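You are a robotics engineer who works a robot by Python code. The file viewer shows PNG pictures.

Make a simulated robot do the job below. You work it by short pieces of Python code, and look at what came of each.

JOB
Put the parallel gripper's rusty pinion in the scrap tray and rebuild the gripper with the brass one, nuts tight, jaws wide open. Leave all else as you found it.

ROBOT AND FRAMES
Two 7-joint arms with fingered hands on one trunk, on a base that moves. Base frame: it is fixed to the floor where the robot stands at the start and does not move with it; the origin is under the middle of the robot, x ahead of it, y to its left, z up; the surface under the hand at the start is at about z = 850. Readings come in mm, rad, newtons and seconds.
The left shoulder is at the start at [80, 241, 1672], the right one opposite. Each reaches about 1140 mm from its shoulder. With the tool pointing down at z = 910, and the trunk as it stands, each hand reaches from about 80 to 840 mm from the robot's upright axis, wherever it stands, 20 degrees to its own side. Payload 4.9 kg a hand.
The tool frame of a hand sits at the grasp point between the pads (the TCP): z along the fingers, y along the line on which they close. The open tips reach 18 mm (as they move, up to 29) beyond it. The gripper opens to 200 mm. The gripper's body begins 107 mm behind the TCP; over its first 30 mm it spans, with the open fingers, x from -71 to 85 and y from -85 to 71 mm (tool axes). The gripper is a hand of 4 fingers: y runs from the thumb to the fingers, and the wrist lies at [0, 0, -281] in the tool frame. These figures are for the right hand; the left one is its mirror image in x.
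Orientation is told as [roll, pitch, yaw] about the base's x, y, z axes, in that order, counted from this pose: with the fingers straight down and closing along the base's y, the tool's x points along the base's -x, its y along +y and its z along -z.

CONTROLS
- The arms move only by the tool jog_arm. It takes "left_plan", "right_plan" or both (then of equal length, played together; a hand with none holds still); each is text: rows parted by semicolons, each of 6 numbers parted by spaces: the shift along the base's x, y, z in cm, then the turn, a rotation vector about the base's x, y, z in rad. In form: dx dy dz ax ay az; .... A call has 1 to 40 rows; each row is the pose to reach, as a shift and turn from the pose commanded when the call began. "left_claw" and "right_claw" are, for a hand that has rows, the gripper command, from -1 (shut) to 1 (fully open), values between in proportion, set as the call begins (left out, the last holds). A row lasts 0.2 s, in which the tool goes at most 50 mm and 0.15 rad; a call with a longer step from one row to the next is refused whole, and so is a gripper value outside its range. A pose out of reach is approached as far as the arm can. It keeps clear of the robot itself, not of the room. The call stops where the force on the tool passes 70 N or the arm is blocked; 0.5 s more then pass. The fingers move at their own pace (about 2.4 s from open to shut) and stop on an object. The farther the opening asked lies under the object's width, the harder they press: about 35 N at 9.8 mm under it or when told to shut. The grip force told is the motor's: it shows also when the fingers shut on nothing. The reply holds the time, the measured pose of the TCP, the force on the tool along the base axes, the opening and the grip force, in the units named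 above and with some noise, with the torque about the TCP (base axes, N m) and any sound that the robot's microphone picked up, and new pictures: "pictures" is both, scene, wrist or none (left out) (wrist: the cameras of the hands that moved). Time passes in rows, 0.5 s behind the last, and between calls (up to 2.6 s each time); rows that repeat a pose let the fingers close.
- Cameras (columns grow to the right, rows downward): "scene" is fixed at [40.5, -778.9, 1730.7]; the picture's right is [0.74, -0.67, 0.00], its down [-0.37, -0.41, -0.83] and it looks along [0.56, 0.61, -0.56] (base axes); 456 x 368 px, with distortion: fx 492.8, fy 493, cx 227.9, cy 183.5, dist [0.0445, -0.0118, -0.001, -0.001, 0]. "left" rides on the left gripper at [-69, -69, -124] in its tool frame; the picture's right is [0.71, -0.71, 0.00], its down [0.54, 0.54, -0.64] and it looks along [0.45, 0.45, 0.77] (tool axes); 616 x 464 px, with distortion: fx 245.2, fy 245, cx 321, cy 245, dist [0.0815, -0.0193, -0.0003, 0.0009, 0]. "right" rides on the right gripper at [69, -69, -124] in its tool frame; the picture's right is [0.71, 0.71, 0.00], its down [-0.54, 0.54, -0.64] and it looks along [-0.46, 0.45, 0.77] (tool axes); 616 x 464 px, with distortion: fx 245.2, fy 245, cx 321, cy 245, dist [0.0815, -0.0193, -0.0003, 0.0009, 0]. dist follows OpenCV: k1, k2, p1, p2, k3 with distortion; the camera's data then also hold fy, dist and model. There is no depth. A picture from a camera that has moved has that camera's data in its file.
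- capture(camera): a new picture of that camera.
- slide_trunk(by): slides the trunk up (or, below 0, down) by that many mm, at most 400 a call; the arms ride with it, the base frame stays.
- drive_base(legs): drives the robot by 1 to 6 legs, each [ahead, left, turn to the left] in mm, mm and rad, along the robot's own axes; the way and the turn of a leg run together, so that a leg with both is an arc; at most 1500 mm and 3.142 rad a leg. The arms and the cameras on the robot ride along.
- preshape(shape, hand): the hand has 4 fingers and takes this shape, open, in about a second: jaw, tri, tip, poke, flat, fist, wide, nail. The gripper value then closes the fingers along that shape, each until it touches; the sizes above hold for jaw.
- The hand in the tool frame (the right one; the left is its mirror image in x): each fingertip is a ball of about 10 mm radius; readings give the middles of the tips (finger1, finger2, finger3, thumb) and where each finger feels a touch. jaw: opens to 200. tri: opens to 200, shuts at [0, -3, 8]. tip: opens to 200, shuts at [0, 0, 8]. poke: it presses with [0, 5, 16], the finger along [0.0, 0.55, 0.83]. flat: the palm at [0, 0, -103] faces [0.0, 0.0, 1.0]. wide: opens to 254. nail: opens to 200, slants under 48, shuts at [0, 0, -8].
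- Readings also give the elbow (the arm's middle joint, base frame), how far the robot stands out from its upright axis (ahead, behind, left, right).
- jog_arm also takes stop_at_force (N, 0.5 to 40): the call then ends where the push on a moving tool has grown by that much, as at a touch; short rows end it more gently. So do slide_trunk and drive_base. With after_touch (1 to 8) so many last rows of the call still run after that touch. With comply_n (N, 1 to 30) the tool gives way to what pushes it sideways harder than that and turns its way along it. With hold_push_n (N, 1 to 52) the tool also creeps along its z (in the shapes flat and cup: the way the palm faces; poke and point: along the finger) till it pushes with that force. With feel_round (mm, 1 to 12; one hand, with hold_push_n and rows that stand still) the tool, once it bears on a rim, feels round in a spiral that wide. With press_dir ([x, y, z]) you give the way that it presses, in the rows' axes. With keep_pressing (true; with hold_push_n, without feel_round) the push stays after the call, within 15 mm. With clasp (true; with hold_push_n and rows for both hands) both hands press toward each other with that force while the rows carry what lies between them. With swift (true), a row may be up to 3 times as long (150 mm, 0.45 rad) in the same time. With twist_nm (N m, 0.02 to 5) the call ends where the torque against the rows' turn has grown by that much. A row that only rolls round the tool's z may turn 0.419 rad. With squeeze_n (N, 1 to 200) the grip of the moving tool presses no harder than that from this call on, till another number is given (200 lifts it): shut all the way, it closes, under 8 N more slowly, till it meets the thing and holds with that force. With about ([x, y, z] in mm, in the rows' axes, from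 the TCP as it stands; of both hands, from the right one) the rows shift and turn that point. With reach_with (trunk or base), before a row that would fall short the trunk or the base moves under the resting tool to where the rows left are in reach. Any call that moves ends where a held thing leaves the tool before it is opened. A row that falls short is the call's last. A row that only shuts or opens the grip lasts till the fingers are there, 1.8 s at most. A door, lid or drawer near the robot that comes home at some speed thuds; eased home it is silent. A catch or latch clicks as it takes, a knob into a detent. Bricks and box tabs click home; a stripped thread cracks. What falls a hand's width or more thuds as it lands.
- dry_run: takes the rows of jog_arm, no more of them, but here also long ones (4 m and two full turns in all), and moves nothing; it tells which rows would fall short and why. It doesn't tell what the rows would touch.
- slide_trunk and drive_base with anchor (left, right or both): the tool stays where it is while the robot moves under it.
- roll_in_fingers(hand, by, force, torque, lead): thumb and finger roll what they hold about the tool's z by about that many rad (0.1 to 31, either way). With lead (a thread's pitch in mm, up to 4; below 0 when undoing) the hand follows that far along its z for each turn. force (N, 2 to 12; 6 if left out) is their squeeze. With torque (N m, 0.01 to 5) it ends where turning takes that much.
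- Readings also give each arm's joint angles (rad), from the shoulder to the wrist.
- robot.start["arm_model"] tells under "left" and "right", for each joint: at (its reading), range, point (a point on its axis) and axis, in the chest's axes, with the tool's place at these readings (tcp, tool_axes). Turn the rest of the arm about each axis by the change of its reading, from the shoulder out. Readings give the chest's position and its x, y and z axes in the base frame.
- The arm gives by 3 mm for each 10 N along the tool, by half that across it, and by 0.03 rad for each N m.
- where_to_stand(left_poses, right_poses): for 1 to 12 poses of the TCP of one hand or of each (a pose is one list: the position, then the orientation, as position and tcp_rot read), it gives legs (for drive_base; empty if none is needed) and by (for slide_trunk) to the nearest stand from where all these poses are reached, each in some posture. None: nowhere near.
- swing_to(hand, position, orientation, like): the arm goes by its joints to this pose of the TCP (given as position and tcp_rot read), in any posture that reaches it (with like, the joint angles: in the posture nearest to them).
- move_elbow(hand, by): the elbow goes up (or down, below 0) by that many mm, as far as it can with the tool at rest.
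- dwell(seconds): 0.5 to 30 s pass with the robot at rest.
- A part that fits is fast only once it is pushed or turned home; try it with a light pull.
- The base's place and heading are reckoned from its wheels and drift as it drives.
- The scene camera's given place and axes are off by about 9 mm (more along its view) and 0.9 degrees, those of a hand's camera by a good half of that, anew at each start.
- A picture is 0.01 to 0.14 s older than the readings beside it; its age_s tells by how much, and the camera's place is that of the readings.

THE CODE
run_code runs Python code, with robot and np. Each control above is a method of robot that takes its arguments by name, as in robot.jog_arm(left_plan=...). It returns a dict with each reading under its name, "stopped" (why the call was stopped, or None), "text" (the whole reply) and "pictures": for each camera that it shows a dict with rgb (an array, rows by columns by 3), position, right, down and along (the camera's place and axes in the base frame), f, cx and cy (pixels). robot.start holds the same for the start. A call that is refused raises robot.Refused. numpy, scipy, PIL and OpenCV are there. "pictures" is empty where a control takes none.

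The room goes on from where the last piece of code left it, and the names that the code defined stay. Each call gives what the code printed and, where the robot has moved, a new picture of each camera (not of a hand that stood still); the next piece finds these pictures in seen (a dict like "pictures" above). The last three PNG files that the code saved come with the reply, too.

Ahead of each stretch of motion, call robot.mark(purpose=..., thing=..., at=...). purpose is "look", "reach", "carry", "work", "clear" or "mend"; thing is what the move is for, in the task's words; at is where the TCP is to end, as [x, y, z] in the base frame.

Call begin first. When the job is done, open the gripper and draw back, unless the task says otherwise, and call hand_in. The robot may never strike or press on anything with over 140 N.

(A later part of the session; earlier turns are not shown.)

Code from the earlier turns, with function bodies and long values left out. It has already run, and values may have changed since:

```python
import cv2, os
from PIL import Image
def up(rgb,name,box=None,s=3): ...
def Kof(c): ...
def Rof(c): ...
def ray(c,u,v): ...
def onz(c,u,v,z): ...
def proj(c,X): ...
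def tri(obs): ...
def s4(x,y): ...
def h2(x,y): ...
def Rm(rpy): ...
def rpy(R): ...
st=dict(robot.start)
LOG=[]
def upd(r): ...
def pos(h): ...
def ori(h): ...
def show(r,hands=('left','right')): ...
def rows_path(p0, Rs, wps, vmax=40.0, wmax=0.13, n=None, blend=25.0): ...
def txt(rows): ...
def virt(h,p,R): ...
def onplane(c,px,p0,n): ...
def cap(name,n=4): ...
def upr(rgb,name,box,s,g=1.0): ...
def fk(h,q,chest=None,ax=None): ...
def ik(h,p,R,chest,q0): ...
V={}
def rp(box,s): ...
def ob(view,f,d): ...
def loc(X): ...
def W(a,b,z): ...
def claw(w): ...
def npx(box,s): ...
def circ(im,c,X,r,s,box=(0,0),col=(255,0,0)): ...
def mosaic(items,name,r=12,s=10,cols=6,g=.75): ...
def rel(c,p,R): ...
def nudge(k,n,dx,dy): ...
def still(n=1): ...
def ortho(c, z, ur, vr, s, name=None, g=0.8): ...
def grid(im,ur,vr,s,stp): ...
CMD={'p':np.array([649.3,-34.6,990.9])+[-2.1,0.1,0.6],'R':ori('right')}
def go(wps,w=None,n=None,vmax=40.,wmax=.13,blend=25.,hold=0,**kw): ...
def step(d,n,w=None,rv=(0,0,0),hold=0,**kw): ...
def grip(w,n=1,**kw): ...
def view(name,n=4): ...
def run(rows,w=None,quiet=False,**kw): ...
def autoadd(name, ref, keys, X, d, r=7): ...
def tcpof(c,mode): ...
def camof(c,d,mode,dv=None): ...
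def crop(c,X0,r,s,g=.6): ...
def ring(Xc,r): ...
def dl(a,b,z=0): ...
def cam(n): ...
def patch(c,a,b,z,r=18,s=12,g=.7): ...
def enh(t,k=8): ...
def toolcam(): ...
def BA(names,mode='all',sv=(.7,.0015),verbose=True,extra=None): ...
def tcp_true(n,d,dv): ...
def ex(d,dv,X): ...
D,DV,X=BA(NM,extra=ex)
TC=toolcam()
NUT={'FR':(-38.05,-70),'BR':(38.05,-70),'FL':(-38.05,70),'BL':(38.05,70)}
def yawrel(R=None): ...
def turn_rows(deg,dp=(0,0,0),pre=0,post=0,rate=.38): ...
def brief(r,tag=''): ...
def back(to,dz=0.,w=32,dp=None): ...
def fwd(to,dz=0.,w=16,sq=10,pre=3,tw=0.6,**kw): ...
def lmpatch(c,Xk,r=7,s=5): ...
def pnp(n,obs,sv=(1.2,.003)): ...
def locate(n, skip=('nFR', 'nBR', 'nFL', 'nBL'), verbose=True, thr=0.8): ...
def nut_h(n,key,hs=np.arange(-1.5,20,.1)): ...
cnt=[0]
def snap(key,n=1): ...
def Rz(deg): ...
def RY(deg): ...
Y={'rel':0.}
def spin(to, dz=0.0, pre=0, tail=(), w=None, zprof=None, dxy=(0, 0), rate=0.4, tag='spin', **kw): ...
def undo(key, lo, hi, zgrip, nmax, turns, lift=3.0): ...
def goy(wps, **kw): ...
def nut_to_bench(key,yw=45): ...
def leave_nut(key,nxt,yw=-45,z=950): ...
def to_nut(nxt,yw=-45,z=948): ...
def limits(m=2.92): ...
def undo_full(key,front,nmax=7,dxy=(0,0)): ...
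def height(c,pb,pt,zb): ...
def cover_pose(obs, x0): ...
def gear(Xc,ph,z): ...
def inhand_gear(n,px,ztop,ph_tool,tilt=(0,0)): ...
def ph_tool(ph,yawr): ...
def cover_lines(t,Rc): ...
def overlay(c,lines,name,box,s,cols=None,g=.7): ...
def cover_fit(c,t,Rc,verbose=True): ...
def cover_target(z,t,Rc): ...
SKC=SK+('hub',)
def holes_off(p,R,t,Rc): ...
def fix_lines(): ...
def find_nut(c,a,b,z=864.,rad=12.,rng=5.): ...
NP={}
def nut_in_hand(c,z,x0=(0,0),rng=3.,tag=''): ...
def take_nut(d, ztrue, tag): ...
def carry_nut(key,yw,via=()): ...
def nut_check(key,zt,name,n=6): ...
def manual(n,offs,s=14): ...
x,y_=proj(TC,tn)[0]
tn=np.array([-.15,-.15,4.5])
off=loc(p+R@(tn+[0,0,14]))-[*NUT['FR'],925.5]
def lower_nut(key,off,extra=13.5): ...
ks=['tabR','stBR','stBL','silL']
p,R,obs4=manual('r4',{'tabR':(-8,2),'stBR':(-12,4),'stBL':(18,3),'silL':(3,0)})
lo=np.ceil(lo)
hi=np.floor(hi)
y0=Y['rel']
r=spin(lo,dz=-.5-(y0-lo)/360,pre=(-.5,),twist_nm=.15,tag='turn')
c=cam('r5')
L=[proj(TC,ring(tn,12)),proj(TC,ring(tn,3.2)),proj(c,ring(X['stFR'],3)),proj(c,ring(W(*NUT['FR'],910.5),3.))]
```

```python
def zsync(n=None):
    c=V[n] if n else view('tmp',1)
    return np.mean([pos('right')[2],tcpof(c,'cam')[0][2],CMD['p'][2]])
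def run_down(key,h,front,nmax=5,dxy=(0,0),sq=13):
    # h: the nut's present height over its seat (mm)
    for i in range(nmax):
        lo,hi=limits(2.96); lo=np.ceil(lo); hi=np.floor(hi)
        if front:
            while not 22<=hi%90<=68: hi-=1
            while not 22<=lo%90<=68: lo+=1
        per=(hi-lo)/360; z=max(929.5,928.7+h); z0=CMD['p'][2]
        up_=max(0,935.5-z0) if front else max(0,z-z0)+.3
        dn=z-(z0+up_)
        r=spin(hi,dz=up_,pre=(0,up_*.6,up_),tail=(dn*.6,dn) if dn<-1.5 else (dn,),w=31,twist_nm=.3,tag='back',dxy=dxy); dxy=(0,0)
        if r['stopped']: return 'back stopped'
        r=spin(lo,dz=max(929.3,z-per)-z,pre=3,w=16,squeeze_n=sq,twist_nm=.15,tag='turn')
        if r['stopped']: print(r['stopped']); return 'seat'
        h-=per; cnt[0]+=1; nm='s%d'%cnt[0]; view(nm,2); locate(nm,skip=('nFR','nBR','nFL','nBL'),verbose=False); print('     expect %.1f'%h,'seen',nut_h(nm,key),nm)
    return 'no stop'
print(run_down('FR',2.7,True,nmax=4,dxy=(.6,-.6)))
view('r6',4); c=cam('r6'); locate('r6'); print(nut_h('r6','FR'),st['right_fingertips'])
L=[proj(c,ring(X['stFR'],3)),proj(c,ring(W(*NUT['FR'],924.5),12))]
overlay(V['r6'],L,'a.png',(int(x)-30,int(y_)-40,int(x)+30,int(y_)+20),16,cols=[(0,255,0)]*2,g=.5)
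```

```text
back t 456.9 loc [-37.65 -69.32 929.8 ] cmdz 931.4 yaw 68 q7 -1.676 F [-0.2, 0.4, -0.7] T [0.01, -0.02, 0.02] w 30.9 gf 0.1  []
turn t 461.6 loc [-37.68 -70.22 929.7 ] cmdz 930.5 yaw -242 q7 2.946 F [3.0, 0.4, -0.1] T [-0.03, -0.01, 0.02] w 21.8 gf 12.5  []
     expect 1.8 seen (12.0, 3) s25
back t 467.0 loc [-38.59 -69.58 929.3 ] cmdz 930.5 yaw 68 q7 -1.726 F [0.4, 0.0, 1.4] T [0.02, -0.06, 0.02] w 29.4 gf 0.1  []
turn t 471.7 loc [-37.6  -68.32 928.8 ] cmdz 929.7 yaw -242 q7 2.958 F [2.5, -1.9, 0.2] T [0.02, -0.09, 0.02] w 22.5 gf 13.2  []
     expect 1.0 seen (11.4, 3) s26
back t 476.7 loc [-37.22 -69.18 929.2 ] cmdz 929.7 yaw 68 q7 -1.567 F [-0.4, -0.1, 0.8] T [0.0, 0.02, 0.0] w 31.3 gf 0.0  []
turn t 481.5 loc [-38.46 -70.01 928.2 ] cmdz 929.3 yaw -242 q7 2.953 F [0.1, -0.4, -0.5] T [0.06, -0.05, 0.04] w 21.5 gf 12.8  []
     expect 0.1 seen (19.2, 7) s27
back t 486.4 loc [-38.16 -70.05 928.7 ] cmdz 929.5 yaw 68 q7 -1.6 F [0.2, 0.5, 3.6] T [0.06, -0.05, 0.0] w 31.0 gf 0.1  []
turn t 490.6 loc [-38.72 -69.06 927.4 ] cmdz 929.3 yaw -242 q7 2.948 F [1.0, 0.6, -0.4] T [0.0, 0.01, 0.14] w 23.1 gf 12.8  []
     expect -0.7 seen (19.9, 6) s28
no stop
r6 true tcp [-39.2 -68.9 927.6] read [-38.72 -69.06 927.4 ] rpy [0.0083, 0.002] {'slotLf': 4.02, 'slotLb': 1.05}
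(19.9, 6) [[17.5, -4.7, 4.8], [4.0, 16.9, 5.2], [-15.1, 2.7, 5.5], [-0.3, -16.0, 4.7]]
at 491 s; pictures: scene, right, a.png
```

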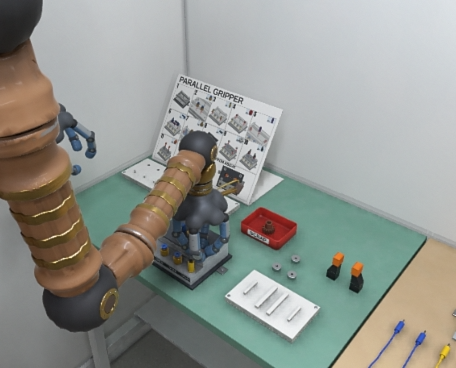

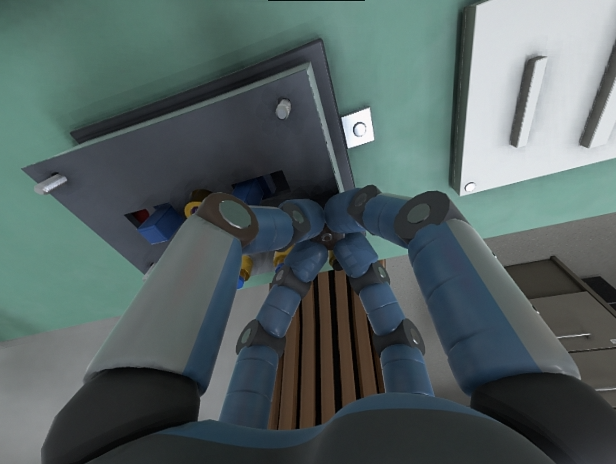

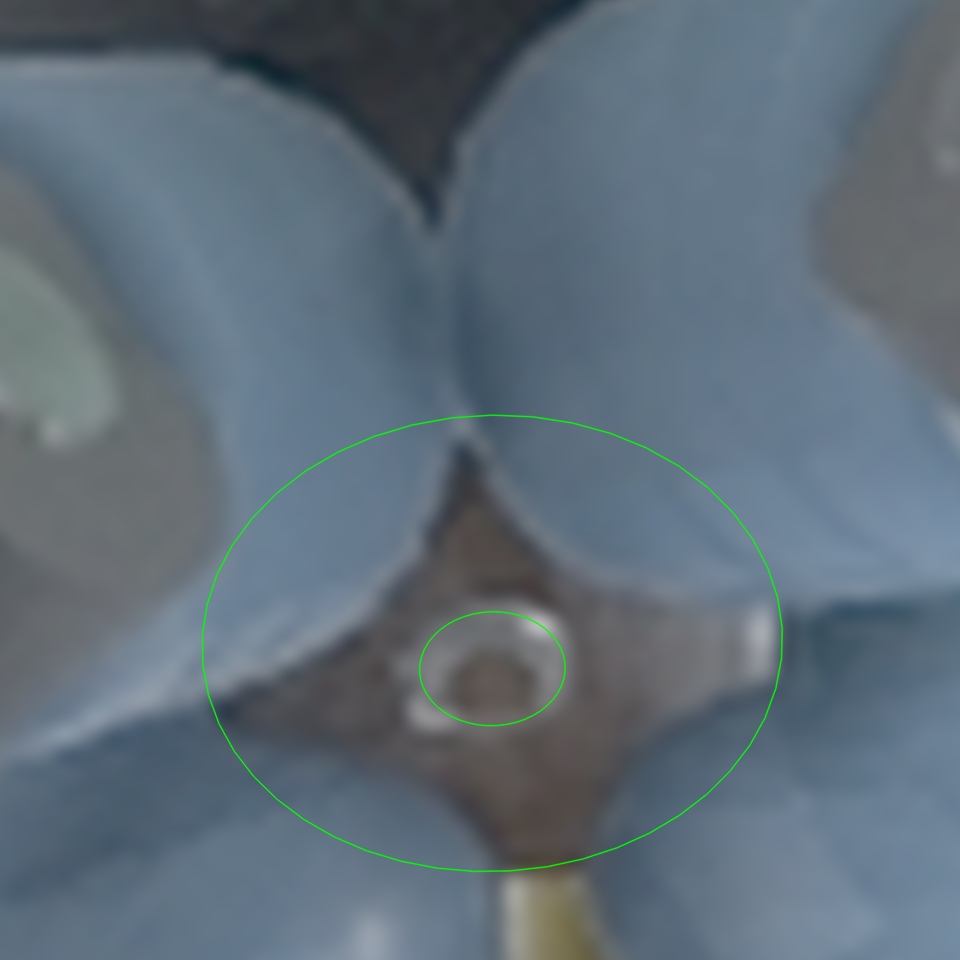

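```python
print(len(LOG),type(LOG[0]))
def lg(i):
    r=LOG[i]
    if isinstance(r,dict):
        return '%d t%.1f loc %s T %s F %s w %s gf %s q7 %.2f %s %s'%(i,r['t'],np.round(loc(np.array(r['right_position'] if 'right_position' in r else r[[k for k in r if k.startswith('right') and 'pos' in k][0]])),1),r['right_torque'],r['right_wrist_force'],r['right_width'],r['right_gripper_force'],r['right_joint angles'][6],(r['stopped'] or '')[:200],[l for l in r['text'].split('\n') if 'heard' in l or 'roll' in l.lower()[:40]])
    return str(r)[:300]
print(list(LOG[-1].keys()) if isinstance(LOG[-1],dict) else '')
for i in range(len(LOG)):
    r=LOG[i]
    try:
        if 60<r['t']<150: print(lg(i))
    except Exception as e: print(i,e); break
```

```text
158 <class 'dict'>
['stopped', 'text', 't', 'left_position', 'left_tcp_rot', 'left_wrist_force', 'left_torque', 'left_width', 'left_gripper_force', 'left_shape', 'left_fingertips', 'left_joint angles', 'left_elbow', 'right_position', 'right_tcp_rot', 'right_wrist_force', 'right_torque', 'right_width', 'right_gripper_force', 'right_shape', 'right_fingertips', 'right_touch', 'right_joint angles', 'right_elbow', "right joints allow a turn about the tool's z of", 'trunk travel left (down, up)', 'robot x, y, heading', 'stands out', 'chest position', 'chest axes']
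21 t62.3 loc [-39.1 -71.9 930.1] T [0.0, 0.01, 0.0] F [0.8, 0.2, -0.4] w 27.4 gf 0.0 q7 -2.12  ['fingers rolled: -0.803']
22 t64.1 loc [-39.5 -71.2 930.4] T [0.01, 0.0, -0.01] F [-1.5, 0.1, 0.0] w 32.3 gf 0.0 q7 -0.85  []
23 t66.0 loc [-37.4 -71.4 929.8] T [0.03, 0.02, 0.03] F [0.9, 2.8, 0.1] w 22.2 gf 29.1 q7 -0.85  []
24 t67.7 loc [-37.8 -70.5 929.5] T [0.04, 0.02, 0.05] F [-1.4, 1.0, 0.8] w 22.3 gf 29.8 q7 -2.25  []
25 t70.2 loc [-38.8 -71.7 930.8] T [0.02, -0.03, -0.02] F [-0.3, 0.2, -0.3] w 33.7 gf 0.0 q7 -0.83  []
26 t72.9 loc [-38.3 -70.7 931.2] T [0.01, 0.04, -0.03] F [-1.6, 3.5, -0.2] w 24.3 gf 10.1 q7 -2.34  []
27 t75.5 loc [-37.8 -72.4 930.3] T [-0.01, 0.01, 0.02] F [-0.1, 1.0, -0.3] w 32.7 gf 0.0 q7 -0.83  []
28 t78.2 loc [-36.7 -70.6 931.6] T [0.01, 0.01, -0.03] F [-1.6, 3.8, 0.1] w 22.5 gf 9.8 q7 -2.34  []
29 t80.9 loc [-36.3 -69.8 929.2] T [-0.01, 0.02, 0.04] F [-0.3, -0.7, 0.5] w 32.4 gf 0.1 q7 -0.82  []
30 t83.7 loc [-38.9 -69.3 931.5] T [-0.03, 0.01, -0.03] F [0.4, 1.1, -2.0] w 22.4 gf 9.8 q7 -2.30  []
31 t86.3 loc [-38.7 -70.1 931.7] T [0.0, -0.02, 0.02] F [-0.3, -0.7, 0.1] w 33.2 gf 0.0 q7 -0.83  []
32 t89.1 loc [-38.5 -70.  932.2] T [-0.01, 0.0, 0.02] F [0.6, -2.0, -1.5] w 22.8 gf 10.4 q7 -2.29  []
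33 t91.7 loc [-38.  -68.2 931.3] T [0.01, -0.01, 0.02] F [0.2, 0.2, 0.7] w 30.2 gf 0.2 q7 -0.83  []
34 t94.2 loc [-38.3 -68.4 931.2] T [-0.04, 0.03, -0.02] F [-0.5, -2.2, -1.8] w 19.7 gf 9.8 q7 -2.30  []
35 t96.9 loc [-37.6 -70.4 929. ] T [0.0, 0.01, 0.01] F [0.6, 0.1, 0.4] w 32.1 gf 0.1 q7 -0.82  []
36 t99.5 loc [-36.5 -68.8 930.3] T [-0.02, 0.0, -0.01] F [-0.4, -2.7, -1.1] w 21.4 gf 10.3 q7 -2.30  []
37 t102.2 loc [-37.5 -69.7 931.1] T [0.0, 0.0, -0.03] F [-0.8, 0.1, 1.0] w 31.4 gf 0.1 q7 -0.82  []
38 t104.9 loc [-38.5 -69.  931.3] T [0.0, 0.01, -0.03] F [1.2, -0.3, -2.9] w 22.6 gf 10.2 q7 -2.30  []
39 t107.5 loc [-38.8 -69.6 932.3] T [0.02, -0.02, 0.03] F [-0.4, -0.1, 0.7] w 32.1 gf 0.1 q7 -0.83  []
40 t110.1 loc [-38.5 -69.2 931.8] T [-0.01, 0.02, -0.05] F [-2.4, -0.8, -2.8] w 20.4 gf 10.2 q7 -2.30  []
41 t112.8 loc [-39.1 -70.2 932.2] T [-0.04, 0.0, 0.02] F [-0.2, -0.1, 0.1] w 30.6 gf 0.0 q7 -0.83  []
42 t115.3 loc [-39.2 -70.6 932.7] T [0.05, 0.04, -0.02] F [0.1, 0.8, -3.3] w 21.0 gf 10.3 q7 -2.29  []
43 t117.8 loc [-39.  -70.5 932.6] T [0.01, -0.03, 0.0] F [-0.5, -0.6, 0.0] w 32.4 gf 0.0 q7 -0.83  []
44 t120.5 loc [-39.1 -70.3 932.5] T [-0.03, -0.03, -0.02] F [1.3, -0.9, -0.2] w 22.8 gf 10.0 q7 -2.30  []
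45 t123.0 loc [-39.2 -70.3 932.7] T [-0.01, 0.01, 0.0] F [-0.4, -0.2, 0.2] w 31.6 gf 0.0 q7 -0.83  []
46 t125.6 loc [-38.5 -70.1 932.7] T [-0.06, -0.02, -0.01] F [0.3, -0.5, -1.5] w 22.0 gf 10.1 q7 -2.30  []
47 t128.3 loc [-38.  -70.3 932.3] T [0.02, 0.03, 0.0] F [0.4, 0.6, -0.2] w 31.2 gf 0.0 q7 -0.83  []
48 t131.0 loc [-39.3 -70.  932.9] T [0.01, 0.04, -0.02] F [-1.6, 1.1, -0.8] w 21.9 gf 6.2 q7 -2.30  []
49 t132.2 loc [-37.4 -69.7 935. ] T [0.06, -0.03, -0.01] F [-0.9, 2.2, -3.8] w 20.3 gf 10.2 q7 -2.29  []
50 t134.4 loc [-38.3 -70.  969.9] T [0.0, 0.0, -0.02] F [0.3, -1.5, 0.5] w 41.3 gf 0.0 q7 -2.29  []
51 t135.3 loc [-38.1 -69.9 969.6] T [-0.02, -0.01, -0.02] F [0.0, -0.1, -0.3] w 190.5 gf 0.0 q7 -2.29  []
52 t138.0 loc [  0.    0.5 935.1] T [-0.03, -0.02, -0.05] F [0.1, 0.4, 0.1] w 136.0 gf 0.1 q7 -1.18  []
53 t140.0 loc [ -0.1   0.7 932.6] T [0.05, -0.03, 0.0] F [0.4, -0.8, -0.4] w 72.6 gf 0.0 q7 -1.18  []
54 t141.1 loc [  0.5   0.2 959.3] T [0.0, -0.01, 0.02] F [0.3, 0.6, -0.9] w 79.7 gf 0.1 q7 -1.18  []
55 t143.1 loc [-38.5 -68.8 958.3] T [0.0, 0.02, -0.03] F [1.0, 0.1, 0.1] w 35.4 gf 0.1 q7 -0.53  []
56 t146.2 loc [-38.  -70.  931.8] T [-0.01, -0.01, -0.02] F [0.7, -1.3, -0.3] w 35.4 gf 0.1 q7 2.92  []
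at 491 s; pictures: none, as the robot has not moved
```

```python
for i in list(range(14,22))+list(range(56,72)): print(lg(i))
print(LOG[21]['text'][:1500])
print(LOG[-1]['text'])
```

```text
14 t40.0 loc [  1.8  45.1 990.6] T [-0.01, 0.0, 0.03] F [0.1, -0.5, 0.9] w 20.0 gf 24.8 q7 0.45  ['heard: pop']
15 t43.9 loc [ 164.6 -332.   899.8] T [-0.02, 0.0, -0.02] F [-1.1, 0.5, -0.7] w 20.0 gf 24.6 q7 -0.29  []
16 t45.6 loc [ 163.4 -330.6  893.3] T [-0.03, -0.01, -0.04] F [0.1, 0.6, -0.3] w 19.8 gf 25.3 q7 -0.30 stopped in row 6 (right hand): the force on the tool changed by as much as was asked; the commanded pose now lies on the row's line, as far along as the tool got []
17 t48.3 loc [ 166.4 -332.2  953.7] T [-0.03, 0.03, 0.01] F [-0.8, -0.1, -0.1] w 46.2 gf 0.1 q7 -0.30  []
18 t52.3 loc [-36.7 -68.8 951.7] T [-0.02, 0.01, -0.03] F [0.6, -1.2, 0.4] w 46.2 gf 0.0 q7 -1.31  []
19 t54.5 loc [-38.5 -67.9 927.3] T [-0.08, 0.04, 0.0] F [-0.4, 2.4, 4.5] w 48.5 gf 0.1 q7 -1.32  []
20 t55.2 loc [-38.4 -70.8 929.8] T [0.32, 0.0, -0.03] F [0.7, 1.8, 5.7] w 47.0 gf 0.0 q7 -1.32  []
21 t62.3 loc [-39.1 -71.9 930.1] T [0.0, 0.01, 0.0] F [0.8, 0.2, -0.4] w 27.4 gf 0.0 q7 -2.12  ['fingers rolled: -0.803']
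56 t146.2 loc [-38.  -70.  931.8] T [-0.01, -0.01, -0.02] F [0.7, -1.3, -0.3] w 35.4 gf 0.1 q7 2.92  []
57 t151.5 loc [-39.1 -69.5 933.4] T [-0.02, 0.04, -0.01] F [-3.8, -0.3, -5.3] w 23.1 gf 12.0 q7 -2.47  []
58 t156.8 loc [-37.  -68.6 937.3] T [0.0, 0.02, -0.01] F [-0.5, 0.3, 0.2] w 31.6 gf 0.1 q7 2.93  []
59 t161.6 loc [-38.8 -70.6 937.6] T [0.0, 0.0, 0.03] F [-0.4, -0.1, 0.2] w 23.5 gf 11.9 q7 -2.46  []
60 t164.3 loc [  93.1 -164.   876. ] T [-0.02, 0.01, -0.02] F [-0.2, -0.6, -0.9] w 23.5 gf 11.9 q7 -2.31  []
61 t165.9 loc [  92.4 -164.2  868.8] T [-0.03, 0.0, 0.03] F [-0.5, 0.1, -0.1] w 23.5 gf 11.9 q7 -2.31 stopped in row 6 (right hand): the force on the tool changed by as much as was asked; the commanded pose now lies on the row's line, as far along as the tool got []
62 t168.0 loc [  92.4 -164.7  901.5] T [-0.01, 0.01, 0.0] F [0.4, 1.5, 0.3] w 33.5 gf 0.0 q7 -2.31  []
63 t171.3 loc [ 38.4 -68.1 954.7] T [-0.02, 0.01, 0.03] F [0.5, -0.5, 0.1] w 33.2 gf 0.0 q7 -0.57  []
64 t174.3 loc [ 38.3 -68.5 930.2] T [0.0, 0.01, 0.02] F [0.9, 0.1, 0.5] w 33.2 gf 0.1 q7 2.86  []
65 t179.7 loc [ 38.9 -69.4 930.4] T [-0.06, -0.02, 0.0] F [1.3, -2.3, 0.6] w 18.0 gf 15.4 q7 -2.88  []
66 t184.8 loc [ 39.1 -69.4 930.5] T [-0.02, -0.03, 0.03] F [-1.4, 0.1, 0.3] w 32.3 gf 0.0 q7 2.86  []
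67 t189.8 loc [ 38.1 -70.4 930.3] T [0.02, -0.01, 0.01] F [0.7, -1.3, 0.5] w 23.2 gf 8.2 q7 -2.88  []
68 t194.7 loc [ 38.3 -70.3 930.5] T [0.01, 0.02, 0.01] F [-0.3, -0.7, -0.8] w 33.1 gf 0.2 q7 2.86  []
69 t199.6 loc [ 37.7 -70.1 930.5] T [0.01, 0.02, -0.06] F [-1.5, 0.2, -0.6] w 24.3 gf 12.0 q7 -2.89  []
70 t204.4 loc [ 36.  -68.  931.9] T [0.02, -0.01, -0.01] F [-0.7, -0.3, -1.4] w 31.9 gf 0.1 q7 2.87  []
71 t209.4 loc [ 37.9 -69.1 931.9] T [-0.03, -0.01, -0.04] F [1.5, -1.3, -0.5] w 23.1 gf 12.0 q7 -2.88  []
t: 62.3
left_position: [496.7, 305.6, 1072.4]
left_tcp_rot: [0.357, 0.335, -2.155]
left_wrist_force: [-0.5, 0.5, 0.3]
left_mean force: [0.25, 0.1, 0.03]
left_torque: [0.02, -0.01, -0.02]
left_width: 49.2
left_gripper_force: 0.1
left_shape: jaw
left_fingertips: [[-35.6, 0.9, 7.9], [0.2, 35.1, 8.5], [34.4, 0.6, 8.1], [1.2, -35.2, 7.8]]
left_joint angles: [0.161, -0.639, 0.051, 2.508, 0.058, -1.384, -0.836]
left_elbow: [-33.2, 206.4, 1238.0]
right_position: [611.5, -66.7, 930.1]
right_tcp_rot: [0.001, 0.005, 0.944]
right_wrist_force: [0.8, 0.2, -0.4]
right_mean force: [0.54, -0.15, -0.3]
right_torque: [0.0, 0.01, 0.0]
right_width: 27.4
right_gripper_force: 0.0
right_shape: tip
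right_fingertips: [[144.3, -0.3, -10.8], [-0.1, 22.5, 8.7], [-145.9, 0.1, -12.4], [0.3, -22.9, 7.7]]
right_joint angles: [-0.29, -0.012, -0.105, 1.772, -0.003, -1.763, -2.119]
right_elbow: [231.3, -224.0, 1175.0]
trunk travel left (down, up): [-640.0, 200.0]
robot x, y, heading: [117.7, -0.3, 0.0]
stands out: [597.0, 300.0, 375.0, 337.0]
chest position: [119.2, 1.9, 1621.8]
chest axes: [[1.0, 0.0016, -0.0014], [-0.0016, 1.0, -0.0004], [0.0014, 0.0004, 1.0]]
fingers rolled: -0.803
strokes: 1
t: 490.6
left_position: [496.8, 304.8, 1072.2]
left_tcp_rot: [0.358, 0.335, -2.154]
left_wrist_force: [0.1, 0.1, -0.5]
left_torque: [-0.01, 0.0, -0.04]
left_width: 49.2
left_gripper_force: 0.0
left_shape: jaw
left_fingertips: [[-35.6, 0.9, 7.9], [0.2, 35.1, 8.5], [34.4, 0.6, 8.1], [1.2, -35.2, 7.8]]
left_joint angles: [0.161, -0.639, 0.051, 2.51, 0.058, -1.386, -0.836]
left_elbow: [-34.3, 204.2, 1238.9]
right_position: [611.5, -63.8, 927.4]
right_tcp_rot: [0.007, 0.003, 2.209]
right_wrist_force: [1.0, 0.6, -0.4]
right_torque: [0.0, 0.01, 0.14]
right_width: 23.1
right_gripper_force: 12.8
right_shape: jaw
right_fingertips: [[17.5, -4.7, 4.8], [4.0, 16.9, 5.2], [-15.1, 2.7, 5.5], [-0.3, -16.0, 4.7]]
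right_touch: [[12.0, -2.7, 4.9], [3.6, 11.2, 5.9], [-10.6, 2.8, 4.2], [0.4, -12.2, 5.0]]
right_joint angles: [1.452, 0.038, -1.89, 1.766, 0.033, -1.758, 2.948]
right_elbow: [236.8, -239.9, 1175.3]
right joints allow a turn about the tool's z of: [0.0, -6.283]
trunk travel left (down, up): [-640.0, 200.0]
robot x, y, heading: [117.7, -0.3, 0.0]
stands out: [622.0, 300.0, 375.0, 327.0]
chest position: [119.9, 0.8, 1621.8]
chest axes: [[1.0, 0.0016, -0.0015], [-0.0016, 1.0, -0.0003], [0.0015, 0.0003, 1.0]]
at 491 s; pictures: none, as the robot has not moved
```

```python
robot.mark(purpose='work',thing="tighten the nut (FR)",at=W(*NUT['FR'],929.5).tolist())
z0=CMD['p'][2]; up_=935.5-z0; dn=929.7-935.5
r=spin(-135,dz=up_,pre=(0,0,up_*.6,up_),tail=(dn*.6,dn),w=31,twist_nm=.3,tag='back')
view('r7',6)
if not r['stopped']:
    r=spin(-200,pre=3,w=8,squeeze_n=28,rate=.1,twist_nm=.35,tag='snug'); print(r['stopped'],r['right_fingertips'],r['right_touch'])
view('r8',6)
ims=[]
for n in ('r7','r8'):
    locate(n); ims.append(ortho(cam(n),924.5,(-58,-18),(-90,-50),16,g=.6))
Image.fromarray(np.hstack(ims)).save('a.png'); print(nut_h('r7','FR'))
```

```text
back t 494.1 loc [-36.89 -70.34 931.3 ] cmdz 929.7 yaw -135 q7 1.098 F [-1.8, -1.9, 5.2] T [0.16, -0.11, 0.0] w 31.5 gf 0.0  []
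snug t 498.3 loc [-39.21 -70.3  928.9 ] cmdz 929.7 yaw -175 q7 1.792 F [-0.6, -0.6, -0.2] T [0.0, -0.01, 0.34] w 15.0 gf 25.2 STOP stopped in row 12 (right hand): the torque grew by the amount asked; the commanded pose is now the measured one []
stopped in row 12 (right hand): the torque grew by the amount asked; the commanded pose is now the measured one [[16.2, -0.7, 6.6], [1.5, 16.4, 7.2], [-15.2, -1.1, 7.3], [0.2, -14.9, 7.0]] [[12.0, 0.1, 7.1], [1.2, 11.4, 6.5], [-10.5, -0.3, 7.0], [1.5, -11.7, 7.4]]
few landmarks ['rpBL']
r7 true tcp [-37.4 -70.  931.2] read [-36.89 -70.34 931.3 ] rpy [0.0032, 0.0118] 
r8 true tcp [-40.2 -69.2 928.2] read [-39.21 -70.3  928.9 ] rpy [0.0105, 0.0286] {'fitL': 0.77, 'rpBL': 0.26, 'slotLb': 2.25, 'slotRb': 4.0}
(19.4, 18)
at 498 s; pictures: scene, right, a.png
```

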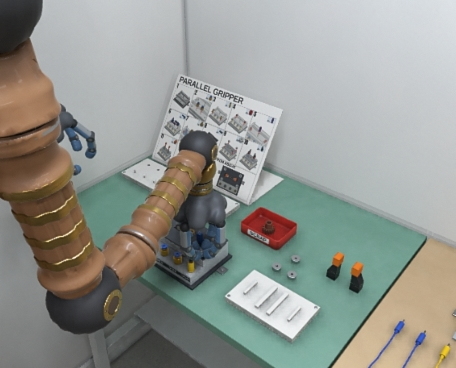

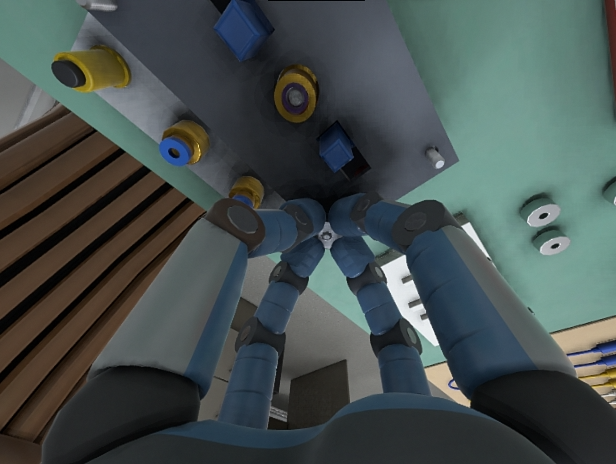

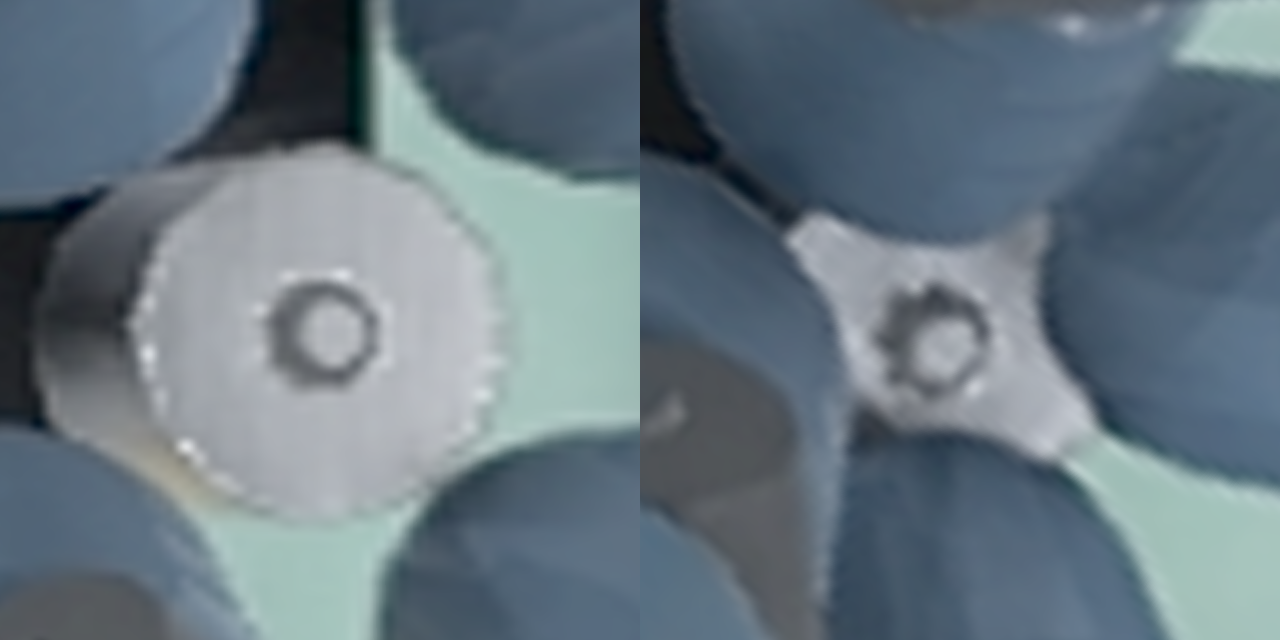

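```python
q0=st['right_joint angles'][6]
r=spin(-187,rate=.035,twist_nm=.15,tag='snug2'); print(r['stopped'],r['right_fingertips'],r['right_touch'],np.degrees(r['right_joint angles'][6]-q0))
view('r9',6)
ims=[]
for n in ('r8','r9'):
    t_,dr_=crop(V[n],CMD['p']*0+V[n]['position']+Rof(V[n]).T@(Rof(TC)@(np.array([0,0,4.])-TC['position'])),24,14,g=.7); ims.append(t_)
Image.fromarray(np.hstack(ims)).save('a.png')
```

```text
snug2 t 501.6 loc [-38.57 -69.39 929.8 ] cmdz 929.7 yaw -187 q7 2.014 F [2.2, 1.2, 2.7] T [-0.05, 0.01, 0.49] w 14.1 gf 21.8  []
None [[16.4, 1.2, 7.3], [1.5, 17.1, 7.2], [-15.4, 0.9, 7.2], [0.3, -14.7, 7.5]] [[11.3, 1.7, 7.1], [0.5, 12.5, 7.0], [-11.8, 1.0, 6.5], [0.0, -10.6, 7.3]] 12.719663051904261
at 502 s; pictures: scene, right, a.png
```

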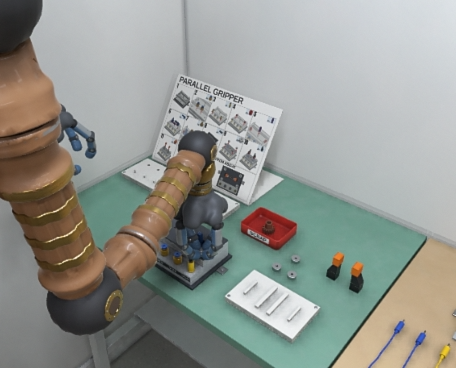

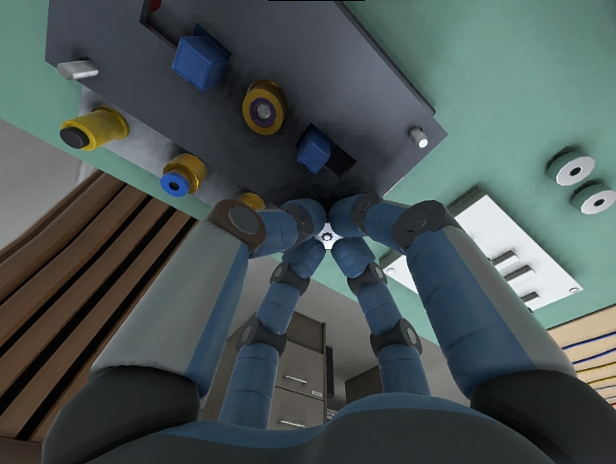

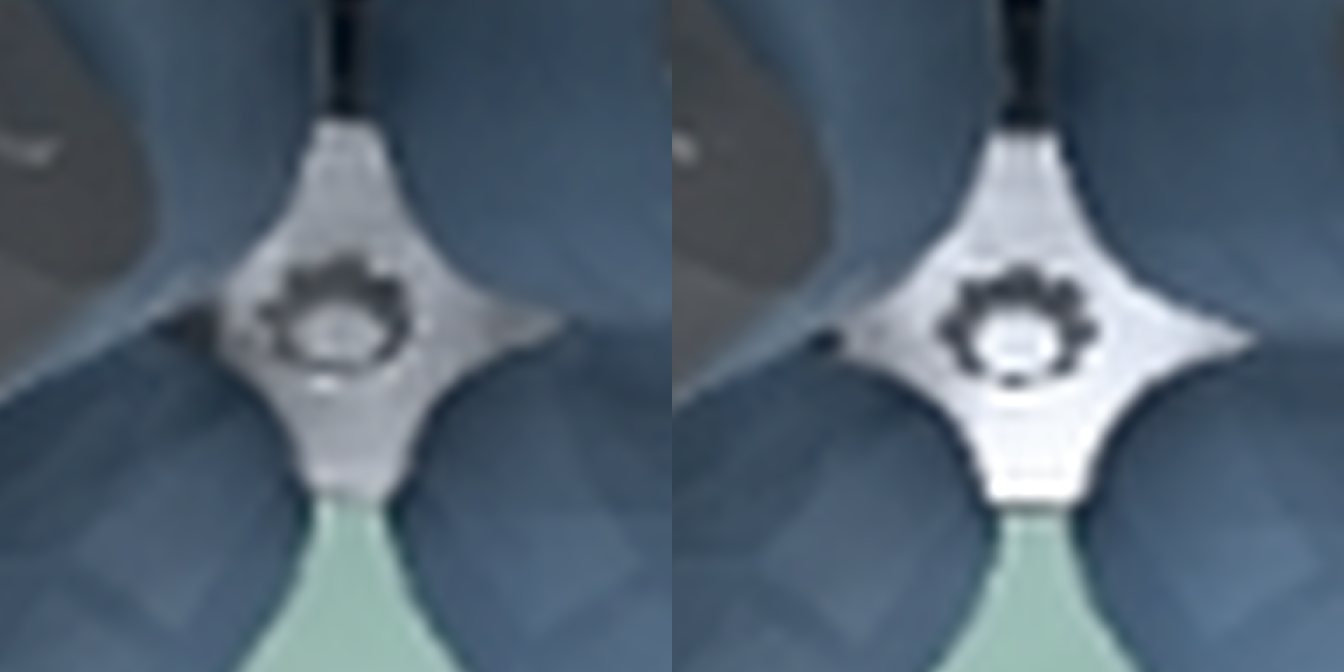

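```python
def leave_stud(key):
    robot.mark(purpose='clear',thing="tight nut (%s)"%key,at=W(*NUT[key],950).tolist())
    r=run([[0,0,z,0,0,0] for z in (0,.5,4,12,22)],w=27,quiet=True); brief(r,'up')
    view('done'+key,4)
    return r
def fetch(k,yw=-45,name=None):
    a,b=NP[k]; l=loc(CMD['p']); y0=Y['rel']
    robot.mark(purpose='reach',thing="the next nut",at=W(a,b,868.5).tolist())
    r=goy([(l[0]+(a-l[0])*.06,l[1]+(b-l[1])*.06,964,y0+(yw-y0)*.12),(a+(l[0]-a)*.1,b+(l[1]-b)*.1,962,y0+(yw-y0)*.8),(a,b,930,y0+(yw-y0)*.93),(a,b,893,yw)],w=38,blend=18,vmax=36,wmax=.135,quiet=True); brief(r,'over')
    nm='f'+k; view(nm,5); p,R=locate(nm,skip=SKC+tuple(x for x in X if x[:2] in('st','cv') and x!='stepFL'))
    q,s_=find_nut(cam(nm),a,b); d=q-loc(p)[:2]; print('  nut',q,s_,'shift',d)
    return d,p[2],s_
SKL=('nFR','nBR','nFL','nBL','hub','slotLf','slotLb','slotRf','slotRb')
r=leave_stud('FR')
d,zt0,s_=fetch('BR')
if s_>30 and np.abs(d).max()<4:
    zt=take_nut(d,zt0-.3,'BR'); print(zt)
    if zt is not None and 19<st['right_width']<27:
        r=carry_nut('BL',68)
        view('u1',6); p,R=locate('u1',skip=SKL)
        c=cam('u1'); ks=['tabL','stFL','silL','fitL','stepFL','hub','stBR','wpFR']
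        mosaic([(k,V['u1'],proj(c,X[k])[0]) for k in ks],'b.png',r=12,s=14,cols=4)
        tn=np.array([0,0,zt]); 
        L=[proj(TC,ring(tn,12)),proj(TC,ring(tn,3.2)),proj(c,ring(X['stBL'],3)),proj(c,ring(W(*NUT['BL'],910.5),3.))]
        overlay(V['u1'],L,'a.png',(int(x)-30,int(y_)-40,int(x)+30,int(y_)+20),16,cols=[(255,0,0)]*2+[(0,255,0)]*2,g=.5)
        print(loc(p+R@(tn+[0,0,14]))-[*NUT['BL'],925.5], nut_in_hand(V['u1'],zt))
        upr(cap('left',6)['rgb'],'c.png',(0,70,190,230),6,.6)
```

```text
up t 503.8 loc [-38.   -69.67 951.4 ] yaw -188 F [1.0, -1.0, 0.0] T [0.02, -0.02, -0.02] w 27.5 gf 0.1 spare 23.1 -23.5 touch None  []
over t 509.4 loc [  90.62 -211.59  893.6 ] yaw -46 F [0.0, 0.8, 0.3] T [0.0, 0.02, -0.01] w 39.3 gf 0.0 spare 28.6 -28.0 touch None  []
fBR true tcp [  91.2 -210.5  893.3] read [  90.62 -211.59  893.6 ] rpy [0.0002, 0.0027] {'tabR': 0.04, 'rpBL': 0.05}
  nut [  92.6 -209.8] 82 shift [1.37 0.73]
down t 510.7 loc [  93.36 -208.76  868.9 ] yaw -46 F [0.5, -0.2, 3.6] T [-0.04, 0.02, 0.0] w 35.1 gf 0.0 spare 26.8 -25.8 touch [[24.2, 0.4, 18.0], None, [-22.9, 3.9, 19.4], [-2.9, -28.3, 19.5]]  []
grip t 511.6 loc [  92.81 -209.79  867.8 ] yaw -46 F [0.2, 0.3, 0.4] T [0.0, 0.02, 0.01] w 23.7 gf 11.6 spare 19.3 -14.8 touch [[12.7, 0.7, 10.4], [0.9, 12.9, 8.7], None, [1.7, -14.0, 10.2]]  []
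  tcp z 867.8 867.2893290410584 [[19.3, -0.5, 6.6], [-1.1, 20.3, 6.7], [-14.8, -0.3, 4.5], [-0.5, -18.9, 6.1]]
4.096443013686098
hover t 515.7 loc [ 37.42  69.33 946.9 ] yaw 67 F [-0.6, -0.2, 0.0] T [0.03, 0.03, -0.03] w 23.9 gf 12.2 spare 19.0 -10.5 touch [[13.1, 0.1, 7.9], [1.8, 11.4, 5.8], [-1.1, -1.5, 1.6], [2.2, -11.7, 7.5]]  []
  limits [-185.  155.]
u1 true tcp [ 37.2  69.6 948.5] read [ 37.42  69.33 946.9 ] rpy [0.0007, 0.0025] {'fitL': 0.11, 'wpFR': 0.13}
[-0.93 -0.46  4.93] (array([-3.4,  0.1,  4.1]), 8)
at 516 s; pictures: scene, right, b.png, a.png, c.png
```

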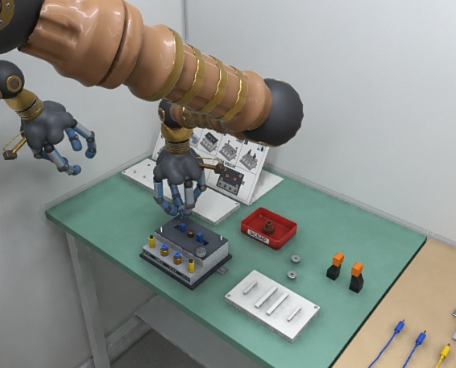

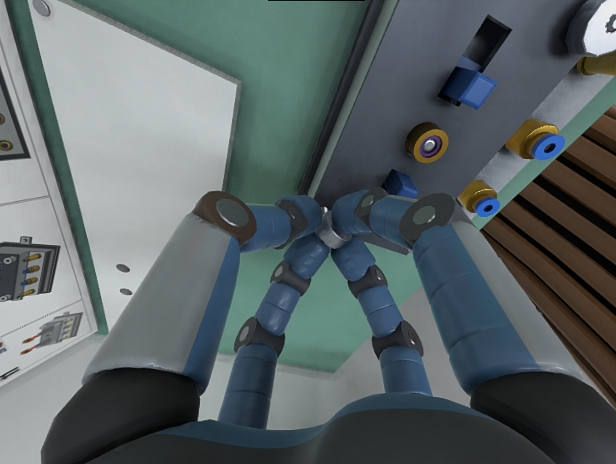

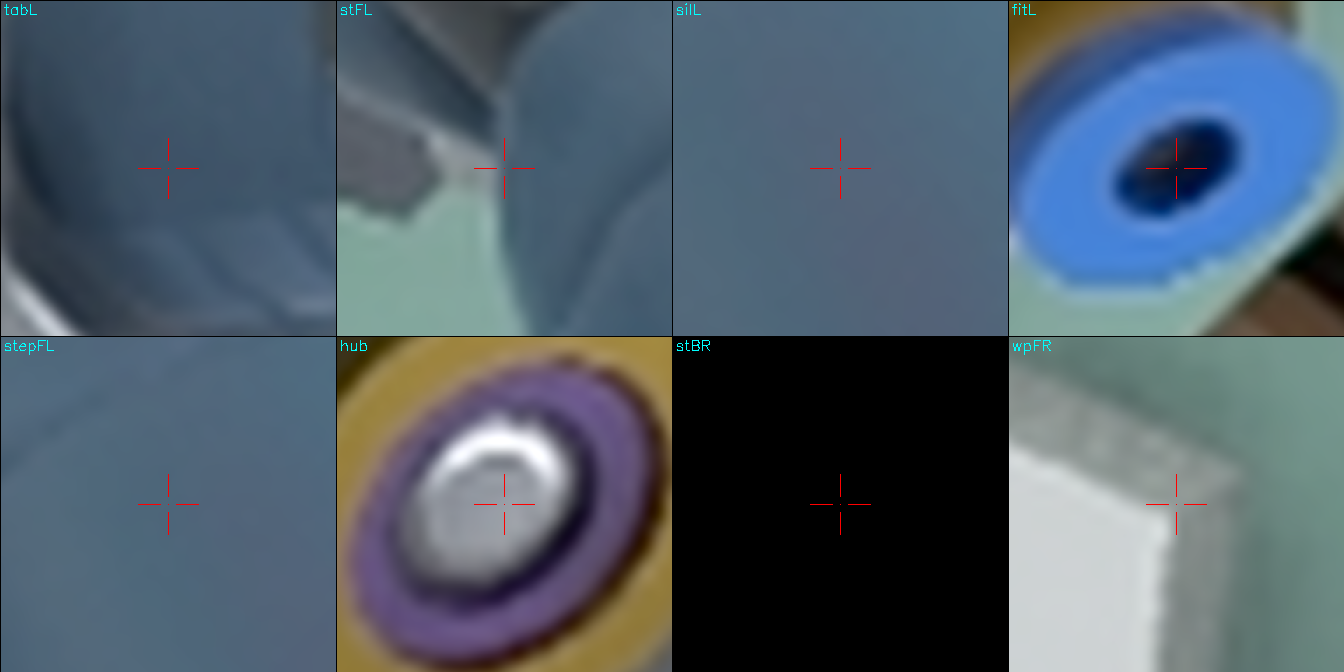

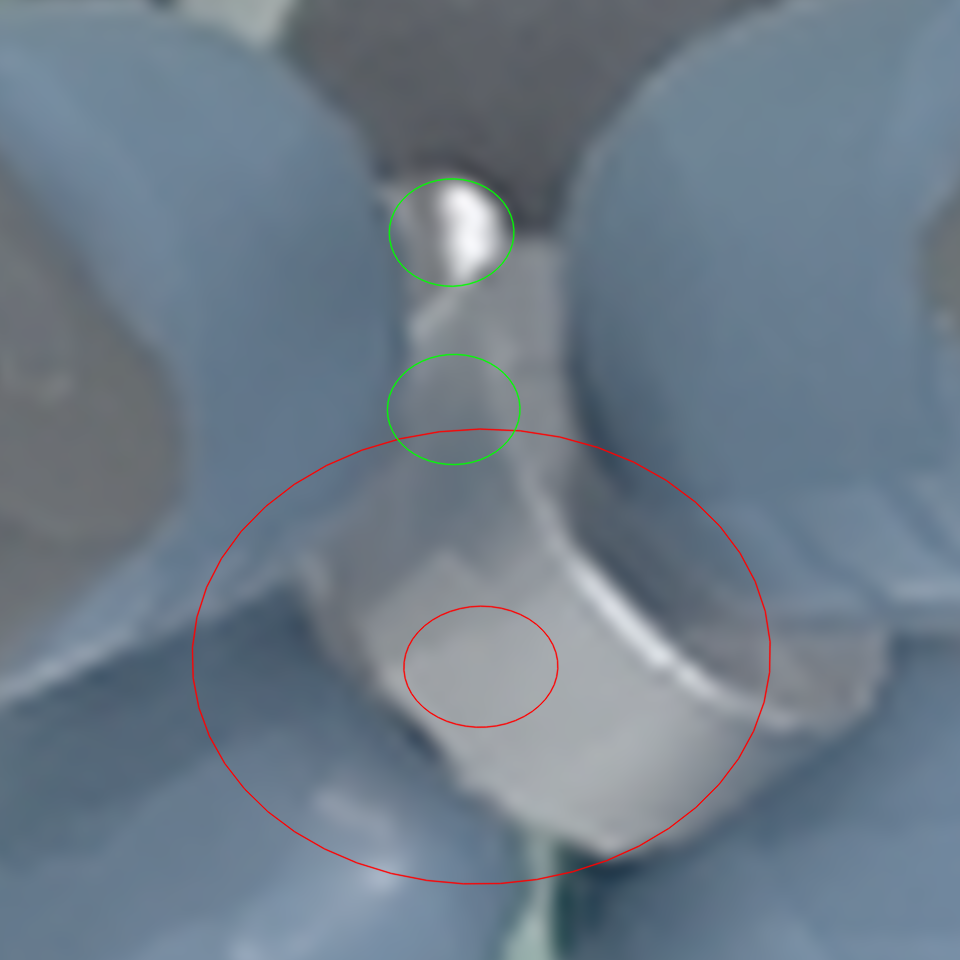

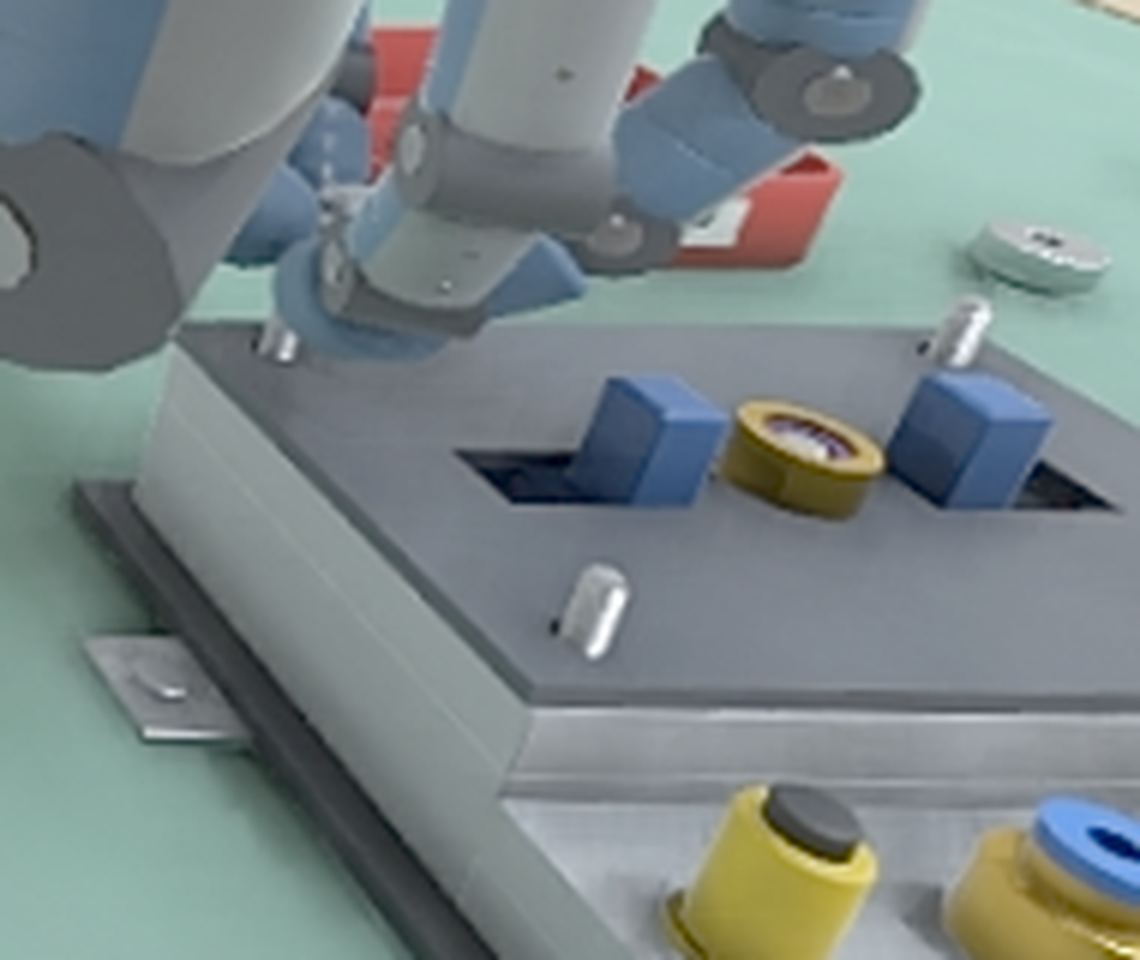

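```python
view('u2',10)
overlay(V['u2'],[],'a.png',(295,190,360,262),16,g=.8)
overlay(V['tBR'],[],'b.png',(295,190,360,262),14,g=.8)
print(st['right_elbow'],st['right_joint angles'])
S=cap('scene',8); Lc=cap('left',8)
im1=cv2.resize(S['rgb'][190:270,150:230],None,fx=8,fy=8,interpolation=cv2.INTER_LANCZOS4)
im2=overlay(V['u2'],[],None,(552,0,616,64),10,g=.6)
Image.fromarray(np.hstack([im1,im2])).save('c.png')
```

```text
[577.7, -290.5, 1385.6] [0.23, 1.054, -1.918, 1.484, 1.049, -1.232, -1.449]
at 516 s; pictures: a.png, b.png, c.png
```

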